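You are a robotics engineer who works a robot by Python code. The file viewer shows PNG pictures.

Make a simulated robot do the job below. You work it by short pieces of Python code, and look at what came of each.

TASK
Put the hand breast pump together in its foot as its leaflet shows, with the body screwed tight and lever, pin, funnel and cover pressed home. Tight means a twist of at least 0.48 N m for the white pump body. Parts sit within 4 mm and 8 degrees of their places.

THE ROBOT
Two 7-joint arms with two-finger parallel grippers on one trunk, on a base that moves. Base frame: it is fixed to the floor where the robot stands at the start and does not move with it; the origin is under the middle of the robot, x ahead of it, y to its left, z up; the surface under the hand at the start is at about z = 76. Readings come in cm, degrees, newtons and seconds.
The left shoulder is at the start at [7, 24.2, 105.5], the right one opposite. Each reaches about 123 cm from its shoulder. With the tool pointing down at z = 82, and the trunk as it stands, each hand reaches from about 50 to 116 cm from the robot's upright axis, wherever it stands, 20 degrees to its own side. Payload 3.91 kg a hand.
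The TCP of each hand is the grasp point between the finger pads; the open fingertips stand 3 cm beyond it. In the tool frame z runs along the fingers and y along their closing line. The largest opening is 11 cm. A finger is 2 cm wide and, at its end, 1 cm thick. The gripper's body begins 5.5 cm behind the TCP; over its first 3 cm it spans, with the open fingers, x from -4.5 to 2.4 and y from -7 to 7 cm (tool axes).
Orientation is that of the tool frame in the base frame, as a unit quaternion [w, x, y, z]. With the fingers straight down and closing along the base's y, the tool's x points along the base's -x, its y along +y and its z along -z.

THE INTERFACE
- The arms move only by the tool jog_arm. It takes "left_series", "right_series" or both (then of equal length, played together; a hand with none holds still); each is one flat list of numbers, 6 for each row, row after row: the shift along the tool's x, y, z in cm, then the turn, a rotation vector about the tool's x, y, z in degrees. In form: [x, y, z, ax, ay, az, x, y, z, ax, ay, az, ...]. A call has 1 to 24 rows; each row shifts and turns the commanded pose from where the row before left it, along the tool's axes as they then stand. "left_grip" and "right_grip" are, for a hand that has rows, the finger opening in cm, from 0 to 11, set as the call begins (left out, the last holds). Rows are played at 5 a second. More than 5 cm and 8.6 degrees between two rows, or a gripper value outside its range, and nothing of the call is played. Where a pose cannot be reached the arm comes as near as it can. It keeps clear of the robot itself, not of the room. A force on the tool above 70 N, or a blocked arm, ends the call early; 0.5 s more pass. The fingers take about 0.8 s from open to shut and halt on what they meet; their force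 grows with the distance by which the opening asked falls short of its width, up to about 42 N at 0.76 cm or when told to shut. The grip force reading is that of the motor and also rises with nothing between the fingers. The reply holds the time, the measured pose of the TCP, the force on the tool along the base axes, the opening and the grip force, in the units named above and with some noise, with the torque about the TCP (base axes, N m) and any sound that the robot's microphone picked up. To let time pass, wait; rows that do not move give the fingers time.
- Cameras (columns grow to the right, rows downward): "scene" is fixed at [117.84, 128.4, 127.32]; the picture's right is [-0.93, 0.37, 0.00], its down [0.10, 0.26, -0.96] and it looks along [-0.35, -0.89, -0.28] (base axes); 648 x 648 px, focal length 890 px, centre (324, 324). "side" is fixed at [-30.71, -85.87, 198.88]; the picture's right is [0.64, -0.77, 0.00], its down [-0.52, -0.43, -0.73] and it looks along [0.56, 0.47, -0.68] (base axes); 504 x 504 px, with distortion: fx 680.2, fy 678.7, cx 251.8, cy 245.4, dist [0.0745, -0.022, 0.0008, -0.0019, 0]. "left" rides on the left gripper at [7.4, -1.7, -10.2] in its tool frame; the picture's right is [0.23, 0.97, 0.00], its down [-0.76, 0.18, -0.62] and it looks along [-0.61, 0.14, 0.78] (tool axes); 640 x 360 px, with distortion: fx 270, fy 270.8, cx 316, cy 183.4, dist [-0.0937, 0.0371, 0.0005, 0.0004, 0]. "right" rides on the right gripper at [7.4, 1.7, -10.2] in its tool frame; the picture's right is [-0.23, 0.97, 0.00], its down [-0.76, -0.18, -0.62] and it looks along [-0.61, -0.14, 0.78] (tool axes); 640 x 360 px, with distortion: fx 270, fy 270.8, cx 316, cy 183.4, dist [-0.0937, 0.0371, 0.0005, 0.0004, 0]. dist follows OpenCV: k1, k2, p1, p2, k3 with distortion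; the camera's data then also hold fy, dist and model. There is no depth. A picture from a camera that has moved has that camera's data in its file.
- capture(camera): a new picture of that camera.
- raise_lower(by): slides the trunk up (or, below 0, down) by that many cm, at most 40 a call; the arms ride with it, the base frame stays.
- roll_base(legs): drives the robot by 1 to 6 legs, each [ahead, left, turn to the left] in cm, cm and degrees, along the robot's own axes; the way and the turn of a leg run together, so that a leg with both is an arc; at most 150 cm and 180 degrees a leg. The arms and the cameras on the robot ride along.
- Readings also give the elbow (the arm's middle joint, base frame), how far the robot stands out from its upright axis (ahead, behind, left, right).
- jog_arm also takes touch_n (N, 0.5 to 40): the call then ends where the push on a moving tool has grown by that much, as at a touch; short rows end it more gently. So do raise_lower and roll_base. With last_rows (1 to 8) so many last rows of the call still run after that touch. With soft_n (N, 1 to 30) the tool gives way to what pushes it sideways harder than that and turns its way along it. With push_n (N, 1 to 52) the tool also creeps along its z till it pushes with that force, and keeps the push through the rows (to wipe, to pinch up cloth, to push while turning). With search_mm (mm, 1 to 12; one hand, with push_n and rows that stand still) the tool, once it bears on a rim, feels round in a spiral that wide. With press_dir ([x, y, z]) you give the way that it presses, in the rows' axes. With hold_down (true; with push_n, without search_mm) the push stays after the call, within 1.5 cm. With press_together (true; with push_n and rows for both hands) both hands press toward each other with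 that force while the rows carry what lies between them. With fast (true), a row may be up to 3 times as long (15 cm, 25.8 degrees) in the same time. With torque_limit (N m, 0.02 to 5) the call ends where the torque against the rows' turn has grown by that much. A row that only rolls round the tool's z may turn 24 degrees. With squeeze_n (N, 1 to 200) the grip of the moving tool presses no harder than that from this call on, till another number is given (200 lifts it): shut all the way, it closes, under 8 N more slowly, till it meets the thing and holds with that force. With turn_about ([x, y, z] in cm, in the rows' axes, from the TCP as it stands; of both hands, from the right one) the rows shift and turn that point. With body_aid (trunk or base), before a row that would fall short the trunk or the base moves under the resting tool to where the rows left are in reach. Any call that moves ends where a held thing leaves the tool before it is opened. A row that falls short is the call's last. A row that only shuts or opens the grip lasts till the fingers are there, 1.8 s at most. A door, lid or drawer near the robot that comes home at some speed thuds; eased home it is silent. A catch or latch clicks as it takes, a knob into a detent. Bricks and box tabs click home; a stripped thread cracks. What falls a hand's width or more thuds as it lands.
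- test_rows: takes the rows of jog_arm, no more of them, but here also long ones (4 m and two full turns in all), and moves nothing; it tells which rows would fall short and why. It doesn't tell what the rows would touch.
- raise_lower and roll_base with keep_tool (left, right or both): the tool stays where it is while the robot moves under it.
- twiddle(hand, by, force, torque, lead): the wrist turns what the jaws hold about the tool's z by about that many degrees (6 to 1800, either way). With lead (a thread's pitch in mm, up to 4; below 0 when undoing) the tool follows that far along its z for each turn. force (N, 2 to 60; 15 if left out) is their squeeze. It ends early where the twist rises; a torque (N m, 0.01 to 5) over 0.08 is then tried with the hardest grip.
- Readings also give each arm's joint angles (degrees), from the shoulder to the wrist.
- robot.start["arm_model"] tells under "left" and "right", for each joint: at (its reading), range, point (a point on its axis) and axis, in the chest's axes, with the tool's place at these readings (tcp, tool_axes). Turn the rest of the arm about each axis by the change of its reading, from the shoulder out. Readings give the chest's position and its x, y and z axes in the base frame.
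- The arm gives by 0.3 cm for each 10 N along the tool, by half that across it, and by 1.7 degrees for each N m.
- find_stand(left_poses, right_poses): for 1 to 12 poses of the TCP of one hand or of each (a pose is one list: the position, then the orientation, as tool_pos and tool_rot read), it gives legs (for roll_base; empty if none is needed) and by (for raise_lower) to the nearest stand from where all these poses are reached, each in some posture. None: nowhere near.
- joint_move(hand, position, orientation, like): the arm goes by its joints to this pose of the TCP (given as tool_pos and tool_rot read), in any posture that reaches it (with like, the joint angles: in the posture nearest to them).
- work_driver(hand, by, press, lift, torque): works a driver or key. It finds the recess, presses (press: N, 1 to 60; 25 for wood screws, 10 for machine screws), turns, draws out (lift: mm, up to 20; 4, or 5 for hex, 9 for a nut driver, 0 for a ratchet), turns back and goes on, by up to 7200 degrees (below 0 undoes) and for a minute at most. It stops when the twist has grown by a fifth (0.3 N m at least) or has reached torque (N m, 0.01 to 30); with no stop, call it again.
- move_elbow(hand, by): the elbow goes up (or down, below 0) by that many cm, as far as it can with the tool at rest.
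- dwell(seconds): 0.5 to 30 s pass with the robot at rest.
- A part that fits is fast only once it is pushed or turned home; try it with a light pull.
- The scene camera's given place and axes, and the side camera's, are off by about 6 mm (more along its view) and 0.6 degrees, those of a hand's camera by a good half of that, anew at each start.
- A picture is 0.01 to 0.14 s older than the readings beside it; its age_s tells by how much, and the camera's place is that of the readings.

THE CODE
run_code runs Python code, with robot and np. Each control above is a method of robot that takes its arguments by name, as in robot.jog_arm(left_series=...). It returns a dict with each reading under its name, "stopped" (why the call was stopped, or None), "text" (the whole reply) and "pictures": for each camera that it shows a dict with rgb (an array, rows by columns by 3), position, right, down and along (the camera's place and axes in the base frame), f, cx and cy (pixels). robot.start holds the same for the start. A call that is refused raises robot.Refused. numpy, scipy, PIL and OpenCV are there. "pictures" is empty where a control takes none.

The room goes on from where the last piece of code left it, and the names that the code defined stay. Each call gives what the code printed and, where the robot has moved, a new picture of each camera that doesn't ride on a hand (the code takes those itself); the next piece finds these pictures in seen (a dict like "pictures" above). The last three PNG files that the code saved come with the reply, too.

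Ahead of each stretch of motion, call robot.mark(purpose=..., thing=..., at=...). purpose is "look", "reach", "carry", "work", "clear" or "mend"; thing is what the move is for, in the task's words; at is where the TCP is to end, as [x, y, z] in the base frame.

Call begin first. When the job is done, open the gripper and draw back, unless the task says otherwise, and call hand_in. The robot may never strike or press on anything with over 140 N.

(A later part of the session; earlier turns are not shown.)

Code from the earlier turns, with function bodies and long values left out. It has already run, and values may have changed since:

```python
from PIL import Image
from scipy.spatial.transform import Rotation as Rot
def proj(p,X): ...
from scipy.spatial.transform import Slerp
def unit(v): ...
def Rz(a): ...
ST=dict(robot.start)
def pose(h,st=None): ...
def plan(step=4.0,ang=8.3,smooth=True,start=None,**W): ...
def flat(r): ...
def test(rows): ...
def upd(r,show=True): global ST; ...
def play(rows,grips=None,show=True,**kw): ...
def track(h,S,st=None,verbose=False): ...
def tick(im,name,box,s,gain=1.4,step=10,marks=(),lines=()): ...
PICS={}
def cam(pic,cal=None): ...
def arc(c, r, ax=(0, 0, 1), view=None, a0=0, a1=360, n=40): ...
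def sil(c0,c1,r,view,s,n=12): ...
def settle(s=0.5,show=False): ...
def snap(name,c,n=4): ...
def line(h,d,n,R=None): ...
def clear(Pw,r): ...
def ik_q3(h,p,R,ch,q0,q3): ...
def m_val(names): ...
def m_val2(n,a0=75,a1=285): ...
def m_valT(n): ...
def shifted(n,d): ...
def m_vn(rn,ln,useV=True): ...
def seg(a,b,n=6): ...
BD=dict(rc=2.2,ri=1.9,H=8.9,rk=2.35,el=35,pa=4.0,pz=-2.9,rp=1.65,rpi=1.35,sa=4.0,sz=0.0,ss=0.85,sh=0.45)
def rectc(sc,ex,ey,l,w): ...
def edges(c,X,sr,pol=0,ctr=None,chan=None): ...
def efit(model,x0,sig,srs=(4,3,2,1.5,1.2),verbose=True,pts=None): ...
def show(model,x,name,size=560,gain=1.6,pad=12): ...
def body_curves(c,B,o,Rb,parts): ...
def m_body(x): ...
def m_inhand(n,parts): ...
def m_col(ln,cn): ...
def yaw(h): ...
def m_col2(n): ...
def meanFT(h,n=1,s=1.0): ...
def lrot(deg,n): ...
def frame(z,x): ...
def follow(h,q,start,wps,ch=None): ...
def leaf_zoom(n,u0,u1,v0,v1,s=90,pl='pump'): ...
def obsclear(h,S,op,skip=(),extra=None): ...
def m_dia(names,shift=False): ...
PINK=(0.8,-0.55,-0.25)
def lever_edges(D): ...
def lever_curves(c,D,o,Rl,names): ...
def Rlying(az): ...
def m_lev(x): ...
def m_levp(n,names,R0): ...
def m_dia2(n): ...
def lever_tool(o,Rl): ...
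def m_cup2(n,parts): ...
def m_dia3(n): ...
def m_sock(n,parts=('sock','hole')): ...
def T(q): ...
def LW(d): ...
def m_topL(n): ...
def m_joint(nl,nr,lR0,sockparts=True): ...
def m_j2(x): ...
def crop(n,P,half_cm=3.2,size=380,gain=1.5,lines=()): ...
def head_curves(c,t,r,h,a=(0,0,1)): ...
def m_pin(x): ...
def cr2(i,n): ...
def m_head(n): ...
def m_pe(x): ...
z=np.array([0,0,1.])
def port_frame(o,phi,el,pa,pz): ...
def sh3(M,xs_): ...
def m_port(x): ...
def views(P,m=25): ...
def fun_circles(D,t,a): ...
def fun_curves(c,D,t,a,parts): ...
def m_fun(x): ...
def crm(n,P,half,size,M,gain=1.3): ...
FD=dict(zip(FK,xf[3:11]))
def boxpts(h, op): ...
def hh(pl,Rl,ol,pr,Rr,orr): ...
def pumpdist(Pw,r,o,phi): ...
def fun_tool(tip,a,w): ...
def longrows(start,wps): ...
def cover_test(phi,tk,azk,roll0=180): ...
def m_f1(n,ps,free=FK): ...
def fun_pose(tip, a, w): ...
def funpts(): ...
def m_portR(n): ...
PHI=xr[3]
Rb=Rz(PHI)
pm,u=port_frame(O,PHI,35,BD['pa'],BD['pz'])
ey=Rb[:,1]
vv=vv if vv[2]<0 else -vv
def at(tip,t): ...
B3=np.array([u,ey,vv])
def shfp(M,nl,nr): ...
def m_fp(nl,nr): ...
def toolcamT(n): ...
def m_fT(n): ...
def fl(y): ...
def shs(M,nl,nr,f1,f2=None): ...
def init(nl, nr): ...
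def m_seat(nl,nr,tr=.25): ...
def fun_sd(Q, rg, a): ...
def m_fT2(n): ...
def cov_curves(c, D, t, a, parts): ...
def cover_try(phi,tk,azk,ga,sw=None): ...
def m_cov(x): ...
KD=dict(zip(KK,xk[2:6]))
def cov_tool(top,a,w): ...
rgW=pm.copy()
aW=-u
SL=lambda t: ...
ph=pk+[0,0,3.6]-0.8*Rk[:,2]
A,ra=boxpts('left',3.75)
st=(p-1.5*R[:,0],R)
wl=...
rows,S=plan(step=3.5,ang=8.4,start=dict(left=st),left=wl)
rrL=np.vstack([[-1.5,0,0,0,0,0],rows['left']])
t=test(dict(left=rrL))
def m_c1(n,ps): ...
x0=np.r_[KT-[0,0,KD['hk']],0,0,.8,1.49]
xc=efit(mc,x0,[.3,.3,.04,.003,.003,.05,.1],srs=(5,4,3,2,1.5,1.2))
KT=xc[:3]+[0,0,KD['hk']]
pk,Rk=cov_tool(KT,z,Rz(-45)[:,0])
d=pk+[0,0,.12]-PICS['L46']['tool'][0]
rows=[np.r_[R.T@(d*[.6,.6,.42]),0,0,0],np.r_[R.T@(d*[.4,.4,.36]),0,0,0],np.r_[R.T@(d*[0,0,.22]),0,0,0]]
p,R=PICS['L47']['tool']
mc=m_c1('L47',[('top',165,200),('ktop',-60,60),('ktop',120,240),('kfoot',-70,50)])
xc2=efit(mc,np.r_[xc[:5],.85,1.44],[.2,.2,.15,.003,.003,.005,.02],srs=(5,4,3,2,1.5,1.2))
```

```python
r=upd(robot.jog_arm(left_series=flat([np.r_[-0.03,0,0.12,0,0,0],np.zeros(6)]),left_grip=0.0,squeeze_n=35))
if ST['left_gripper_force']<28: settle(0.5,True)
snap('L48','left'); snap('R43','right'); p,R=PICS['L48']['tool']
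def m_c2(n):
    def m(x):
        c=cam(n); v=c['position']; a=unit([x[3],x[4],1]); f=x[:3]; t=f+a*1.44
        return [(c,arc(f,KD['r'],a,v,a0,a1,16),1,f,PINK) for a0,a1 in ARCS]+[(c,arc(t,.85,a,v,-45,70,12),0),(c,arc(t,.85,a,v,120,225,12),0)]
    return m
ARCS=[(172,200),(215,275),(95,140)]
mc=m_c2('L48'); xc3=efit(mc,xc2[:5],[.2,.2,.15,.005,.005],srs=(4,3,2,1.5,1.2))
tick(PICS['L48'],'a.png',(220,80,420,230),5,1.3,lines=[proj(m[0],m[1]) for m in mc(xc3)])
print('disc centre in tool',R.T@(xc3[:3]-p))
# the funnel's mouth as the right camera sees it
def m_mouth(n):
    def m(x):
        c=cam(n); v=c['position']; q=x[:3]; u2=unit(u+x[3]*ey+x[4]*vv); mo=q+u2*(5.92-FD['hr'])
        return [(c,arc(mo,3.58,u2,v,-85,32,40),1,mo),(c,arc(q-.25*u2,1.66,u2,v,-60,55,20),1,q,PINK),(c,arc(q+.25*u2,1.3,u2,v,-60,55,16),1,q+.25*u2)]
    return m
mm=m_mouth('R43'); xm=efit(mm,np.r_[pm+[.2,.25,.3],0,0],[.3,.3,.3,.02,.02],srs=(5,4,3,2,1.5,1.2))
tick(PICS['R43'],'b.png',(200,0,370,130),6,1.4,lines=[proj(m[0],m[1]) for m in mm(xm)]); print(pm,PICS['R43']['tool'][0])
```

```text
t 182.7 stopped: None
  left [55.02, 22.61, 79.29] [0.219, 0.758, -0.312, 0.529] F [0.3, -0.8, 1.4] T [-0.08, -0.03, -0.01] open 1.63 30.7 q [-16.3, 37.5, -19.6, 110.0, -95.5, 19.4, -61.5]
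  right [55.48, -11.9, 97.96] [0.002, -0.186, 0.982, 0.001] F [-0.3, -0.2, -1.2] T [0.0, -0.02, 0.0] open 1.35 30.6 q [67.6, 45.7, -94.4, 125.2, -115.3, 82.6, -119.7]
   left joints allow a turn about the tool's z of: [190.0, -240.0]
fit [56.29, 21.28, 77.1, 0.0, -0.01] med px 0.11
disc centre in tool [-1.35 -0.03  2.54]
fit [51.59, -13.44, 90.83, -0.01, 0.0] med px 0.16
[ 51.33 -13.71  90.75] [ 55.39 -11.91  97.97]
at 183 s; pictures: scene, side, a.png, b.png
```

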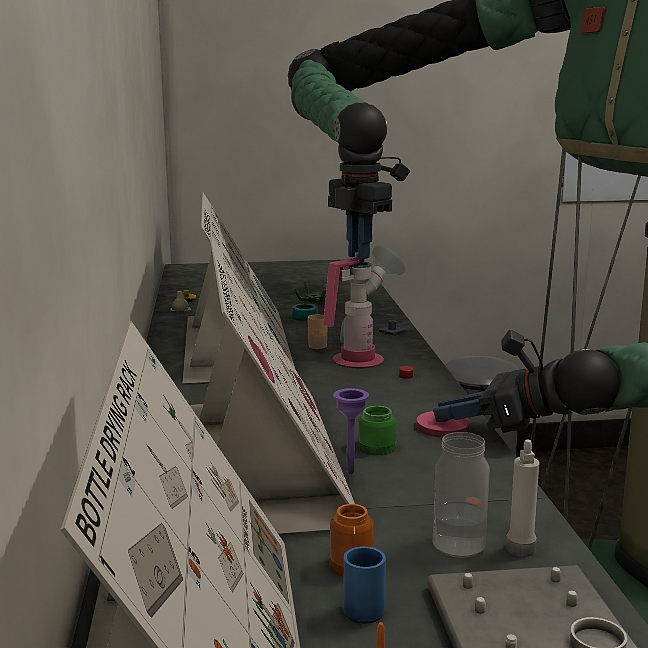

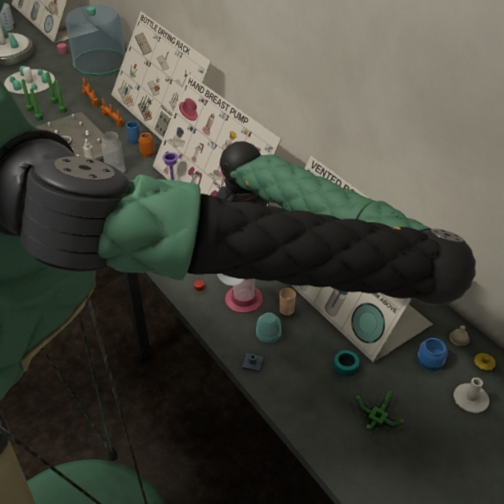

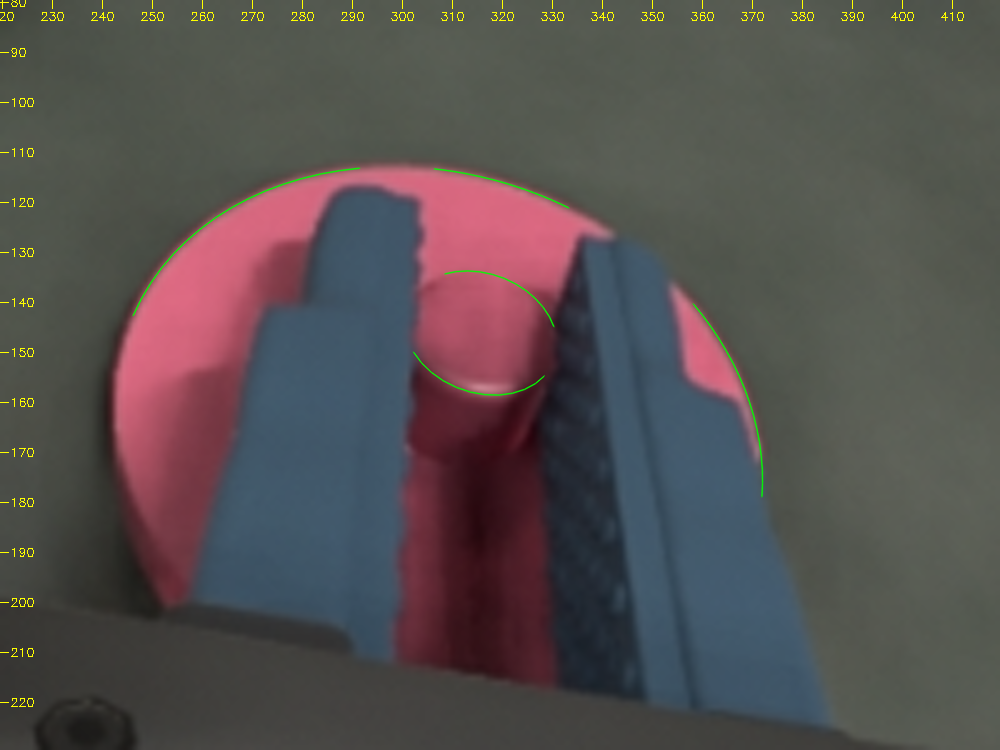

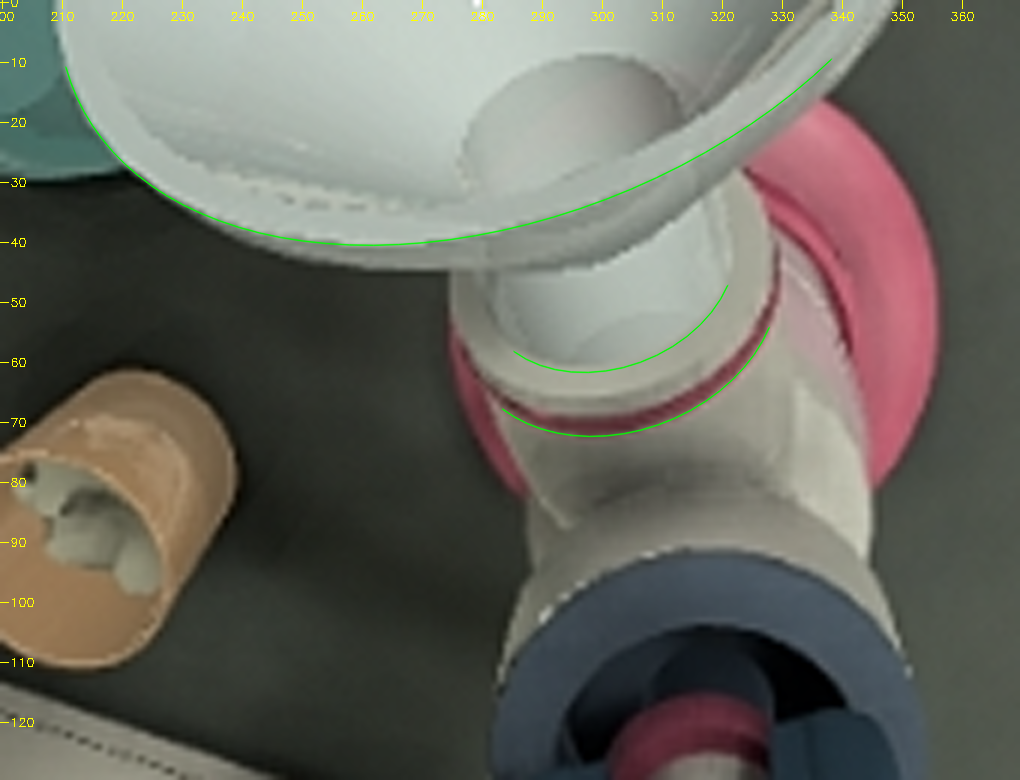

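```python
p,R=PICS['L48']['tool']; KF=R.T@(xc3[:3]-p); KA=R.T@z
pm=np.array([51.58,-13.63,90.76]); O=pm-Rb[:,0]*BD['pa']-z*BD['pz']; MO=pm+(5.92-FD['hr'])*u; print(O,MO)
def cov_pose(f,a,w):
    Rw=frame(a,w); Rt=frame(KA,[0,0,1]); R=Rw@Rt.T; return f-R@KF,R
KP=np.vstack([arc(KF,3.9,KA,n=24),arc(KF-1.06*KA,3.9,KA,n=24)])
be=-3; wK=np.cos(np.radians(be))*ey+np.sin(np.radians(be))*vv
fH=MO+(1.06+0.7)*u; pH,RK=cov_pose(fH,u,wK); p,R=pose('left')
SL=lambda t:Slerp([0,1],Rot.from_matrix([R,RK]))([t]).as_matrix()[0]
def atk(f,t): Q=SL(t); return np.array(f)-Q@KF,Q
wl=[atk([55.0,18.0,84.0],.1),atk([48.5,1.0,92.5],.6),atk(fH+2.2*u-7*ey,.95),atk(fH+1.3*u-1.3*ey,1),(pH,RK)]
rows,S=plan(step=3.6,ang=8.4,start=dict(left=(p+[0,0,2.0],R)),left=wl)
# slow down for the last stretch
rrL=np.vstack([np.r_[R.T@[0,0,2.0],0,0,0],rows['left'][:-1],rows['left'][-1]*.6,rows['left'][-1]*.4]); print(test(dict(left=rrL)))
A,ra=boxpts('left',1.7); A2=np.r_[A,KP]; ra2=np.r_[ra,np.zeros(len(KP))]; tr=track('left',S)
for (a_,b_),t_ in zip(zip(*S['left']),tr):
    Q=a_+A2@b_.T; print(np.round(a_,1),round(float((fun_sd(Q,pm,-u)-ra2).min()),1),min(pumpdist(Q,ra2,O,PHI).values()),hh(a_,b_,1.7,*pose('right'),1.35)[0],np.round(B3@(a_+b_@KF-fH),1),np.round(t_[0]))
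print(obsclear('left',S,1.7,('pump','cover'),KP))
```

```text
[ 55.39 -12.12  93.45] [ 48.27 -14.95  93.25]
15 rows: every row is in reach
[55.  22.6 81.3] 31.5 26.7 32.1 [-27.  -30.7  -0.5] [ -17.   37.  -18.  112. -101.   21.  -56.]
[54.1 20.7 84.1] 28.7 24.6 29.2 [-24.2 -29.2  -1.9] [ -18.   36.  -17.  116. -108.   22.  -52.]
[53.1 18.3 86.5] 25.9 22.6 26.2 [-21.4 -27.4  -3. ] [ -19.   34.  -16.  119. -115.   24.  -51.]
[51.9 15.3 87.9] 22.7 19.7 23.2 [-18.8 -25.1  -3. ] [ -20.   31.  -17.  122. -121.   25.  -52.]
[50.6 12.3 89.3] 19.5 16.9 20.2 [-16.2 -22.7  -2.9] [ -20.   29.  -19.  124. -126.   25.  -54.]
[49.4  9.3 90.7] 16.4 14.3 17.5 [-13.6 -20.4  -2.9] [ -21.   27.  -20.  126. -131.   26.  -56.]
[48.2  6.3 92.1] 13.5 11.9 14.7 [-10.9 -18.1  -2.9] [ -21.   24.  -22.  128. -136.   27.  -58.]
[46.9  3.3 93.6] 10.5 9.6 11.9 [ -8.3 -15.7  -2.9] [ -21.   22.  -25.  129. -141.   27.  -61.]
[45.4  0.3 94.6] 7.2 7.6 9.6 [ -5.7 -13.5  -2.4] [ -21.   20.  -27.  130. -146.   27.  -64.]
[43.7 -2.7 95.3] 4.0 6.4 8.3 [ -3.  -11.3  -1.6] [ -22.   19.  -31.  131. -150.   27.  -68.]
[41.9 -5.7 96. ] 1.7 6.4 8.8 [-0.4 -9.1 -0.8] [ -22.   17.  -34.  131. -154.   26.  -72.]
[40.7 -8.8 96.6] 2.5 7.4 9.7 [ 1.9 -6.6 -0.1] [ -22.   16.  -37.  131. -159.   26.  -75.]
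[ 42.2 -12.   96.3] 2.2 6.4 7.8 [ 1.6 -3.1 -0. ] [ -19.   13.  -39.  128. -160.   27.  -77.]
[ 44.5 -14.4  95.4] 0.7 4.9 5.9 [-0. -0.  0.] [ -16.   10.  -40.  124. -161.   27.  -77.]
{'counter': (2.1, 0)}
at 183 s; pictures: scene, side
```

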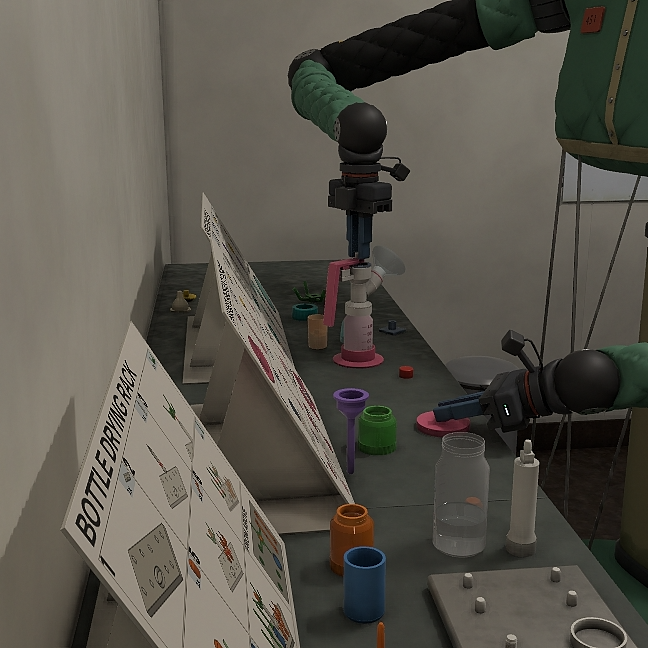

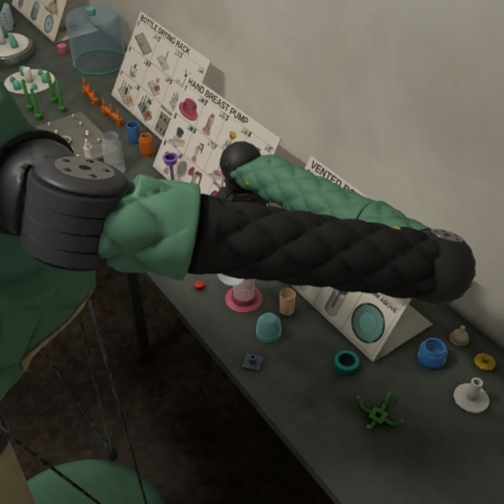

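```python
robot.mark(purpose='carry',thing='cover',at=[float(v) for v in pH-1.5*u])
r=play(dict(left=rrL))
snap('L49','left'); snap('R44','right'); snap('C18','scene'); snap('S12','side')
tick(PICS['L49'],'a.png',(180,20,460,240),4,1.4)
tick(PICS['R44'],'b.png',(180,0,400,140),5,1.5)
Image.fromarray(np.hstack([crop(n,MO,8,500) for n in ('C18','S12')])).save('c.png')
```

```text
t 186.9 stopped: None
  left [44.22, -14.47, 95.25] [-0.032, 0.457, -0.609, 0.648] F [-1.8, 0.1, 1.2] T [0.01, 0.02, 0.01] open 1.63 30.8 q [-22.0, 3.6, -33.7, 125.2, -148.2, 30.7, -96.3]
  right [55.42, -12.15, 98.0] [0.002, -0.186, 0.982, 0.001] F [-0.3, 0.4, 1.0] T [-0.02, -0.01, -0.01] open 1.35 29.3 q [67.7, 45.5, -94.4, 125.1, -115.1, 82.7, -119.7]
   left joints allow a turn about the tool's z of: [100.0, -10.0]
at 187 s; pictures: scene, side, a.png, b.png, c.png
```

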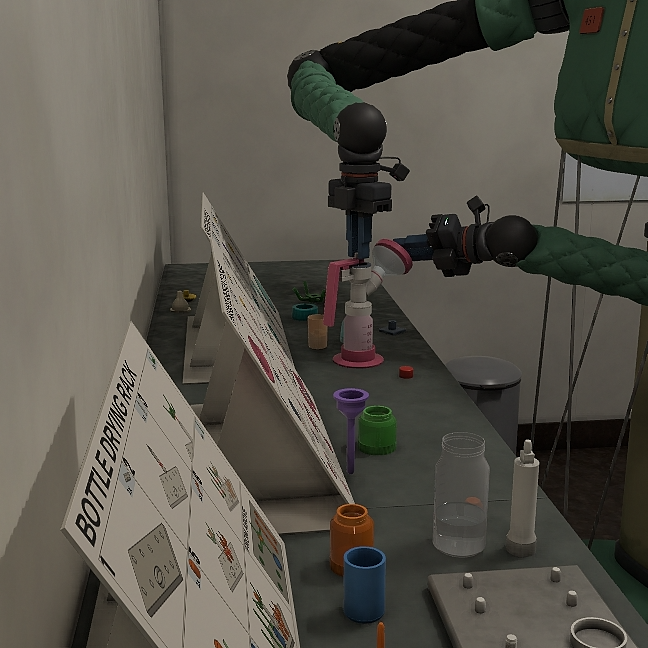

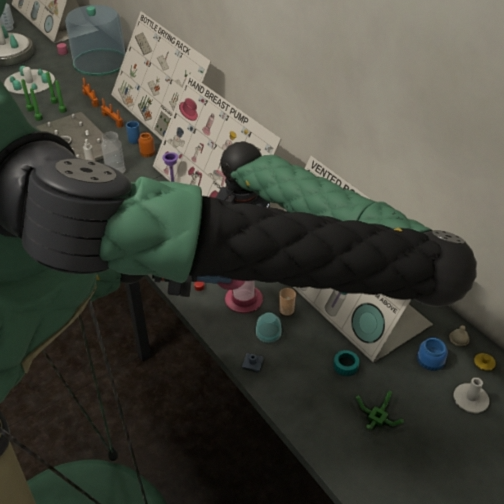

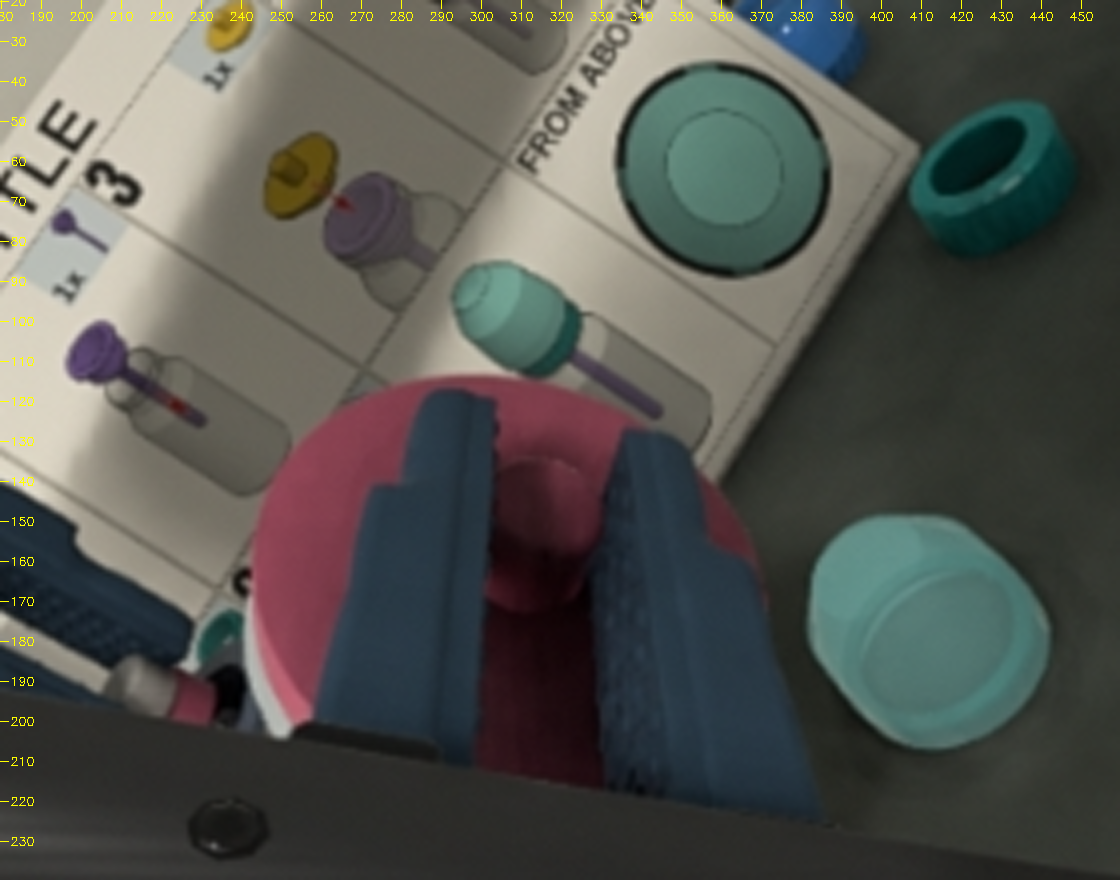

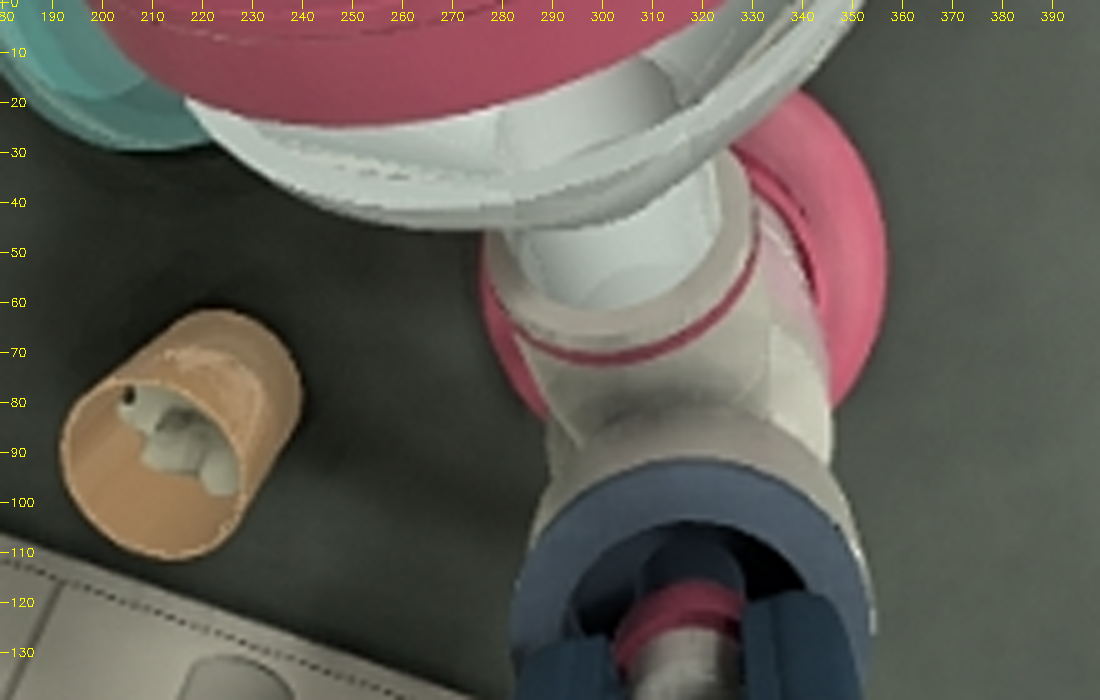

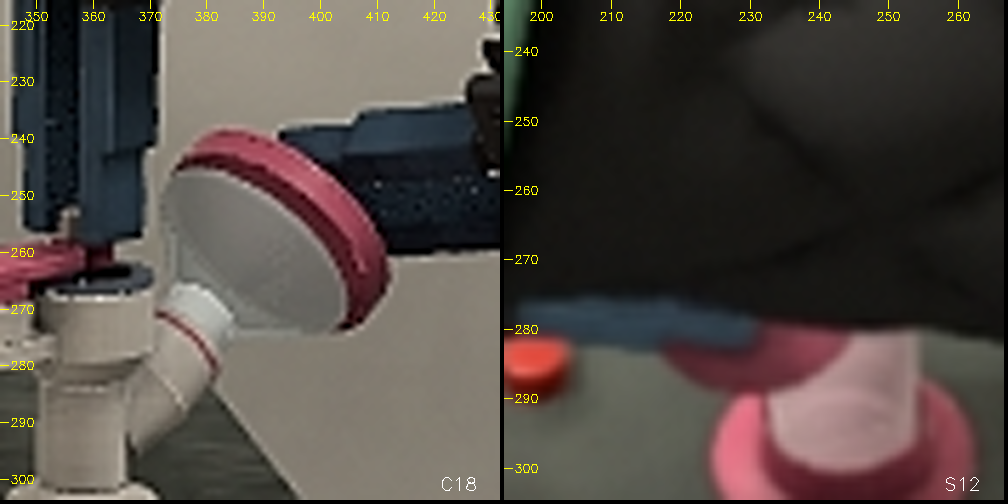

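```python
pl,Rl_=PICS['L49']['tool']; fw=pl+Rl_@KF; aw=Rl_@KA
print('by readings: skirt - mouth',B3@(fw-1.06*aw-MO),B3@aw)
def m_cf(nl,nr,nc):
    def m(x):
        u2=unit(u+x[5]*ey+x[6]*vv); b=MO+x[:3]@B3; a=unit(u+x[3]*ey+x[4]*vv); f=b+1.06*a; q=MO-u2*(5.92-FD['hr'])
        cl=shifted(nl,x[7:10]); cr=shifted(nr,x[10:13]); cs=shifted(nc,x[13]*cam(nc)['right']+x[14]*cam(nc)['down']); vl=cl['position']; vr=cr['position']; vs=cs['position']; rk=x[15]
        out=[(cr,arc(MO,3.58,u2,vr,-60,32,40),1,MO),(cr,arc(q-.25*u2,1.66,u2,vr,-60,55,20),1,q,PINK),(cr,arc(q+.25*u2,1.3,u2,vr,-60,55,16),1,q+.25*u2)]
        out+=[(cr,arc(b,rk,a,vr,-75,12,40),1,b,PINK)]
        out+=[(cl,arc(f,rk,a,vl,a0,a1,16),1,f,PINK) for a0,a1 in ((172,200),(215,265),(110,135))]+[(cl,arc(b,rk,a,vl,-80,-55,8),1,b,PINK),(cl,arc(MO,3.58,u2,vl,-80,-58,8),1,MO)]
        out+=[(cs,arc(f,rk,a,vs,-85,-50,8),1,b,PINK),(cs,arc(f,rk,a,vs,30,85,12),1,b,PINK),(cs,arc(MO,3.58,u2,vs,-70,70,24),1,MO,[-.7,.5,.5]),(cs,arc(q-.12*u2,1.66,u2,vs,-60,60,8),0)][:3]
        return out
    return m
mcf=m_cf('L49','R44','C18'); x0=np.r_[B3@(fw-1.06*aw-MO),(B3@aw)[1:],0,0,0,0,0,0,0,-.1,0,0,3.89]
def shc(M,nl,nr,nc):
    Ln=lambda c:[proj(m[0],m[1]) for m in M if m[0]['cam']==c]
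    tick(PICS[nr],'a.png',(185,0,365,90),7,1.4,lines=Ln('right'))
    Image.fromarray(np.hstack([tick(PICS[nl],None,(230,100,390,220),5,1.5,lines=Ln('left')),tick(PICS[nc],None,(362,230,422,290),10,1.3,lines=Ln('scene'))])).save('b.png')
shc(mcf(x0),'L49','R44','C18')
```

```text
by readings: skirt - mouth [ 0.9  -0.07  0.31] [ 1. -0.  0.]
at 187 s; pictures: a.png, b.png
```

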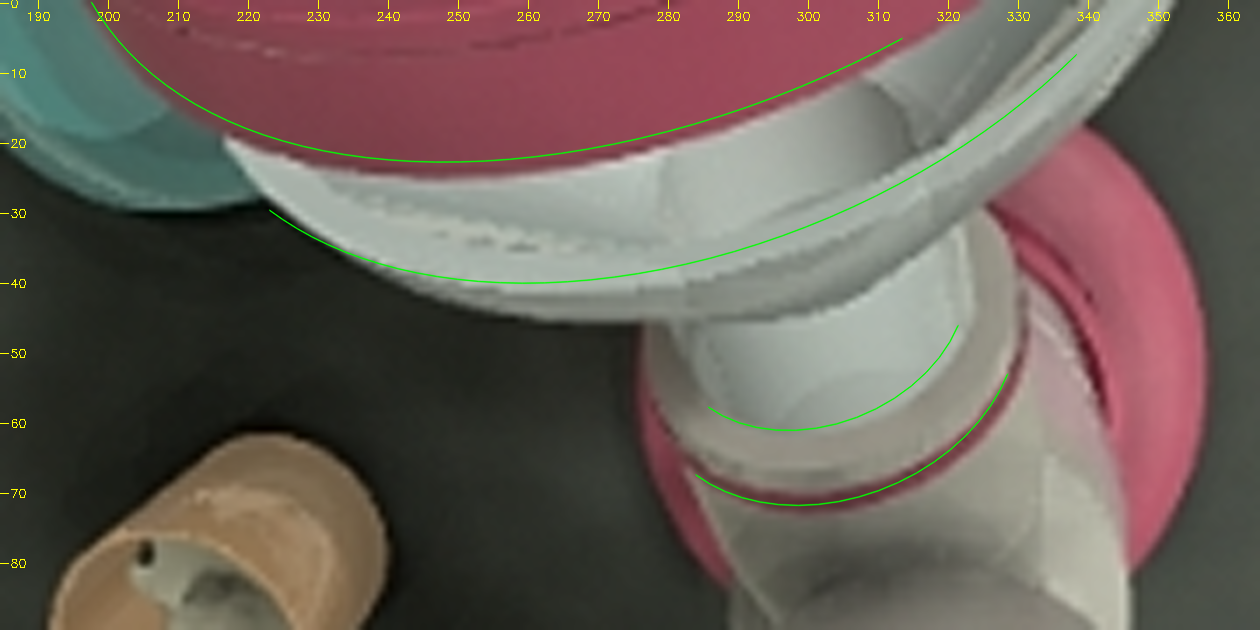

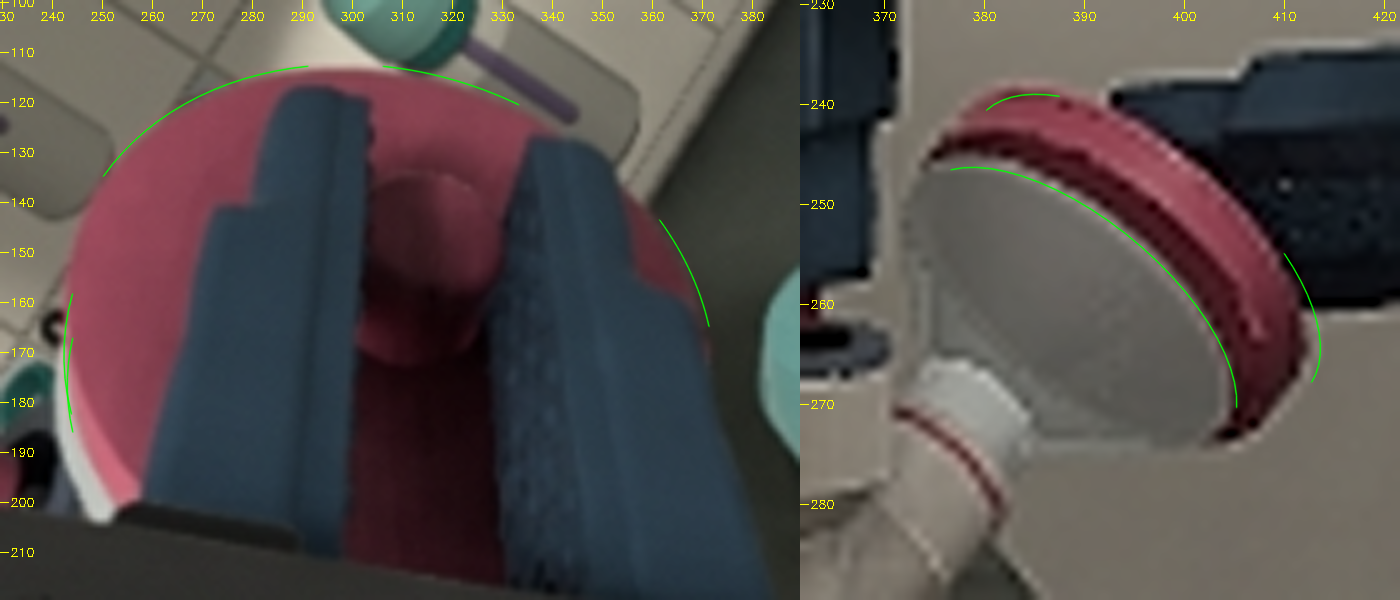

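```python
def m_cf(nl,nr,nc):
    def m(x):
        u2=unit(u+x[5]*ey+x[6]*vv); b=MO+x[:3]@B3; a=unit(u+x[3]*ey+x[4]*vv); f=b+x[16]*a; q=MO-u2*(5.92-FD['hr'])
        cl=shifted(nl,x[7:10]); cr=shifted(nr,x[10:13]); cs=shifted(nc,x[13]*cam(nc)['right']+x[14]*cam(nc)['down']); vl=cl['position']; vr=cr['position']; vs=cs['position']; rk=x[15]
        out=[(cr,arc(MO,3.58,u2,vr,-66,32,40),1,MO),(cr,arc(q-.25*u2,1.66,u2,vr,-60,55,20),1,q,PINK),(cr,arc(q+.25*u2,1.3,u2,vr,-60,55,16),1,q+.25*u2)]
        out+=[(cr,arc(b,rk,a,vr,-72,14,40),1,b,PINK)]
        out+=[(cl,arc(f,rk,a,vl,a0,a1,16),1,f,PINK) for a0,a1 in ((172,200),(215,265),(105,130))]+[(cl,arc(b,rk,a,vl,-66,-42,8),1,b,PINK),(cl,arc(MO,3.58,u2,vl,-72,-42,10),1,MO)]
        out+=[(cs,arc(f,rk,a,vs,-90,-55,8),1,b,PINK),(cs,arc(f,rk,a,vs,35,95,12),1,b,PINK),(cs,arc(MO,3.58,u2,vs,-80,80,30),1,MO)]
        out+=[(cs,sil(b+.1*a,b+.9*a,rk,vs,s,4),1,b+.5*a,PINK) for s in (1,-1)]
        return out
    return m
mcf=m_cf('L49','R44','C18'); x0=np.r_[B3@(fw-1.06*aw-MO),(B3@aw)[1:],0,0,0,0,0,0,0,-.1,0.1,0,3.87,1.06]
xw=efit(mcf,x0,[.3,.3,.3,.006,.006,.008,.008,.2,.2,.2,.2,.2,.2,.3,.3,.05,.05],srs=(4,3,2,1.5,1.2))
shc(mcf(xw),'L49','R44','C18'); print(np.round(xw[:7],3).tolist())
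```

```text
fit [0.83, 0.15, 0.38, -0.0, 0.0, -0.01, -0.0, 0.1, -0.21, -0.12, -0.03, -0.15, -0.14, 0.07, 0.23, 3.85, 1.04] med px 0.12
[0.833, 0.148, 0.376, -0.003, 0.0, -0.01, -0.003]
at 187 s; pictures: a.png, b.png
```

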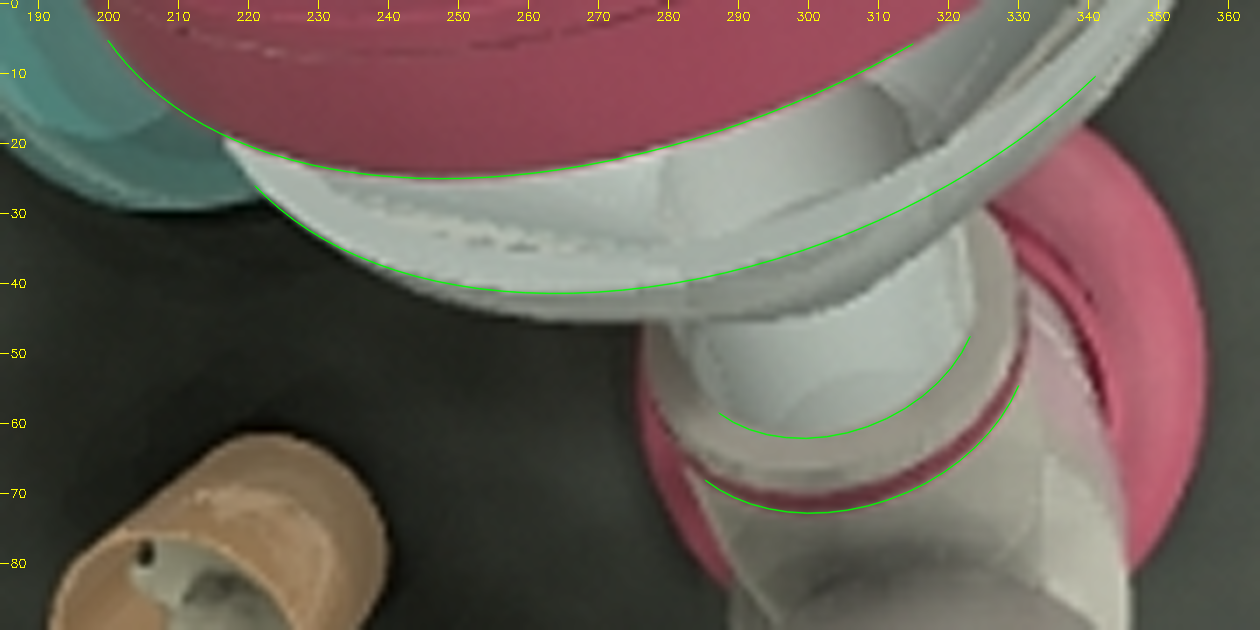

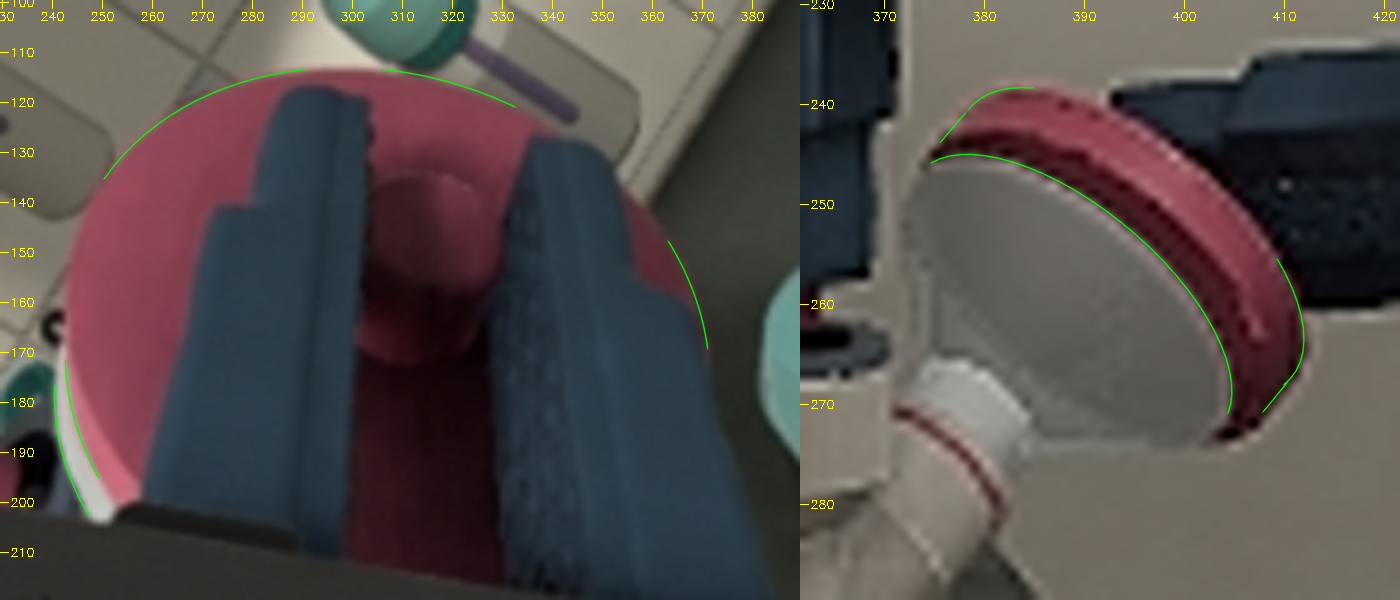

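```python
p,R=pose('left'); d=-np.array([.53,.15,.38])@B3
r=upd(robot.jog_arm(left_series=flat([np.r_[R.T@(d*.6),0,0,0],np.r_[R.T@(d*.4),0,0,0]]),touch_n=4.0))
snap('L50','left'); snap('R45','right'); snap('C19','scene')
mcf=m_cf('L50','R45','C19'); x0=xw.copy(); x0[:3]=[.3,0,0]
xw2=efit(mcf,x0,[.2,.2,.2,.005,.005,.006,.006,.2,.2,.2,.2,.2,.2,.1,.1,.02,.03],srs=(3,2,1.5,1.2))
shc(mcf(xw2),'L50','R45','C19'); print(np.round(xw2[:7],3).tolist(), B3@(pose('left')[0]-p))
```

```text
t 187.7 stopped: None
  left [44.86, -13.92, 95.26] [-0.032, 0.457, -0.609, 0.648] F [-0.6, -0.6, 0.6] T [0.04, 0.01, -0.02] open 1.63 31.4 q [-21.4, 4.0, -33.3, 125.2, -147.6, 31.0, -96.1]
  right [55.42, -12.14, 98.0] [0.002, -0.186, 0.982, 0.001] F [0.4, -0.9, 1.1] T [0.0, 0.01, 0.03] open 1.35 29.6 q [67.7, 45.5, -94.4, 125.1, -115.1, 82.7, -119.6]
   left joints allow a turn about the tool's z of: [100.0, -10.0]
fit [0.25, -0.23, -0.09, 0.0, 0.0, 0.02, -0.01, 0.13, -0.19, -0.15, -0.03, -0.04, -0.4, 0.16, 0.25, 3.83, 1.04] med px 0.1
[0.252, -0.228, -0.093, 0.0, 0.001, 0.018, -0.008] [-0.65 -0.27 -0.47]
at 188 s; pictures: scene, side, a.png, b.png
```

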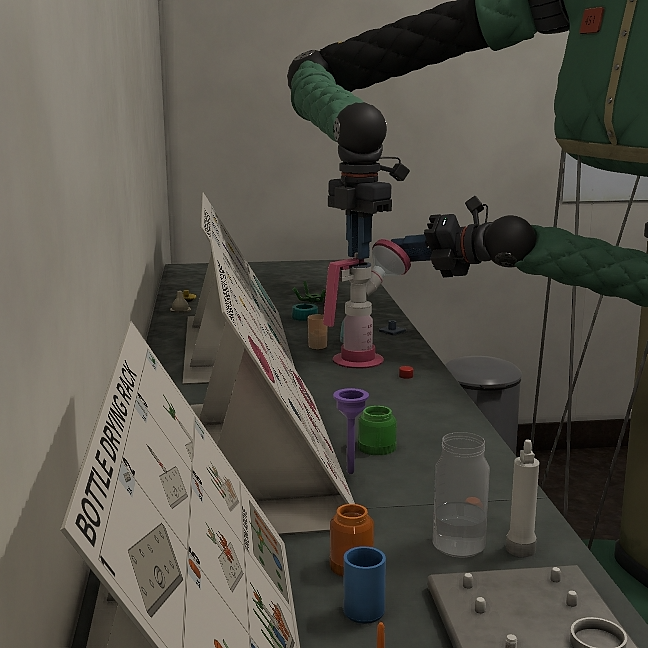

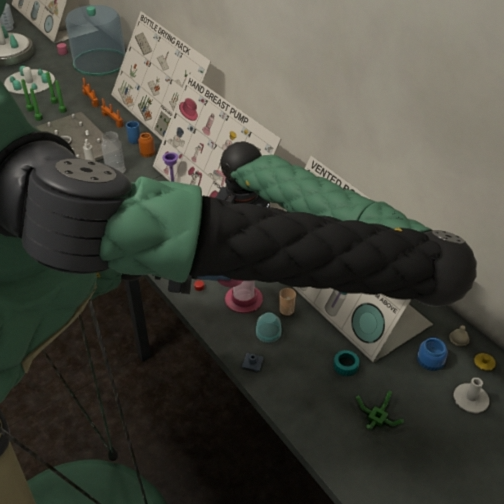

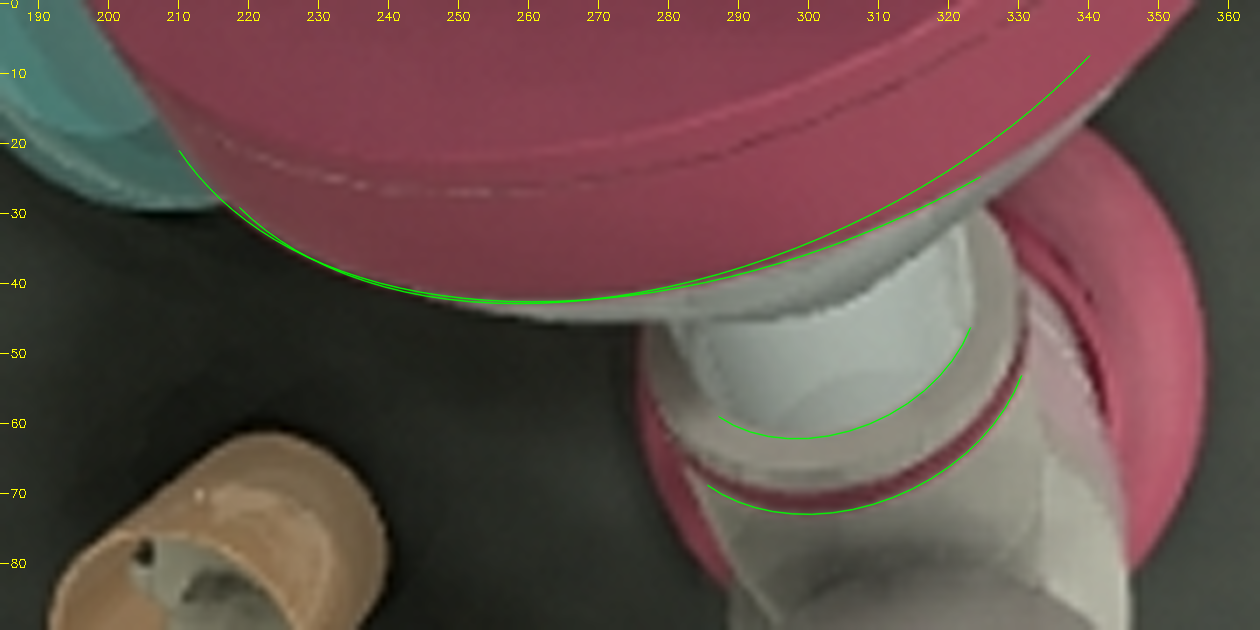

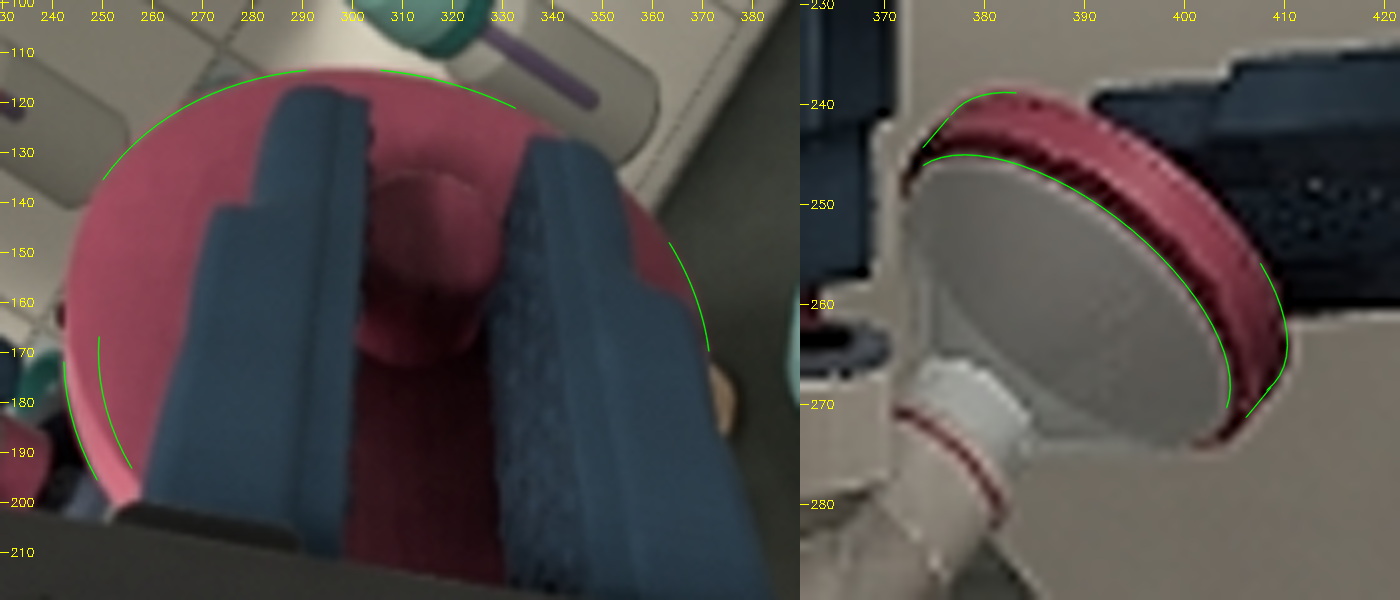

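```python
def withpic(c,n): c=dict(c); c['rgb']=PICS[n]['rgb']; return c
crX=shifted('R44',xw[10:13]); csX=shifted('C18',xw[13]*cam('C18')['right']+xw[14]*cam('C18')['down']); u2=unit(u+xw[5]*ey+xw[6]*vv); qX=MO-u2*(5.92-FD['hr'])
def m_cv(nr,nc,a0=-72,a1=14):
    def m(x):
        cr=withpic(crX,nr); cr['position']=cr['position']+x[5]*cr['right']+x[6]*cr['down']; cs=withpic(csX,nc); vr=cr['position']; vs=cs['position']
        b=MO+x[:3]@B3; a=unit(u+x[3]*ey+x[4]*vv); f=b+xw[16]*a; rk=xw[15]
        out=[(cr,arc(qX-.25*u2,1.66,u2,vr,-60,55,20),1,qX,PINK),(cr,arc(qX+.25*u2,1.3,u2,vr,-60,55,16),1,qX+.25*u2)]
        out+=[(cr,arc(b,rk,a,vr,a0,a1,50),1,b,PINK)]
        out+=[(cs,arc(f,rk,a,vs,-90,-55,8),1,b,PINK),(cs,arc(f,rk,a,vs,35,95,12),1,b,PINK)]+[(cs,sil(b+.1*a,b+.9*a,rk,vs,s,4),1,b+.5*a,PINK) for s in (1,-1)]
        return out
    return m
sgc=[.2,.2,.2,.002,.002,.05,.05]
ya=efit(m_cv('R44','C18'),np.r_[xw[:5],0,0],sgc,srs=(3,2,1.5,1.2))
mv=m_cv('R45','C19',-78,30); yb=efit(mv,np.r_[.25,-.05,0,xw[3:5],0,0],sgc,srs=(4,3,2,1.5,1.2))
M=mv(yb); Ln=lambda c:[proj(m[0],m[1]) for m in M if m[0]['cam']==c]
tick(PICS['R45'],'a.png',(185,0,365,90),7,1.4,lines=Ln('right')+[proj(crX,arc(MO,3.58,u2,crX['position'],-90,50))])
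tick(PICS['C19'],'b.png',(362,230,422,290),12,1.3,lines=Ln('scene'))
print(np.round(yb[:3]-ya[:3],3), PICS['L50']['tool'][0]-PICS['L49']['tool'][0], B3@(PICS['L50']['tool'][0]-PICS['L49']['tool'][0]))
```

```text
fit [0.84, 0.13, 0.37, -0.0, 0.0, 0.01, -0.0] med px 0.13
fit [0.27, -0.08, -0.08, -0.0, 0.0, 0.03, -0.0] med px 0.12
[-0.56 -0.21 -0.45] [0.62 0.53 0.02] [-0.62 -0.26 -0.46]
at 188 s; pictures: a.png, b.png
```

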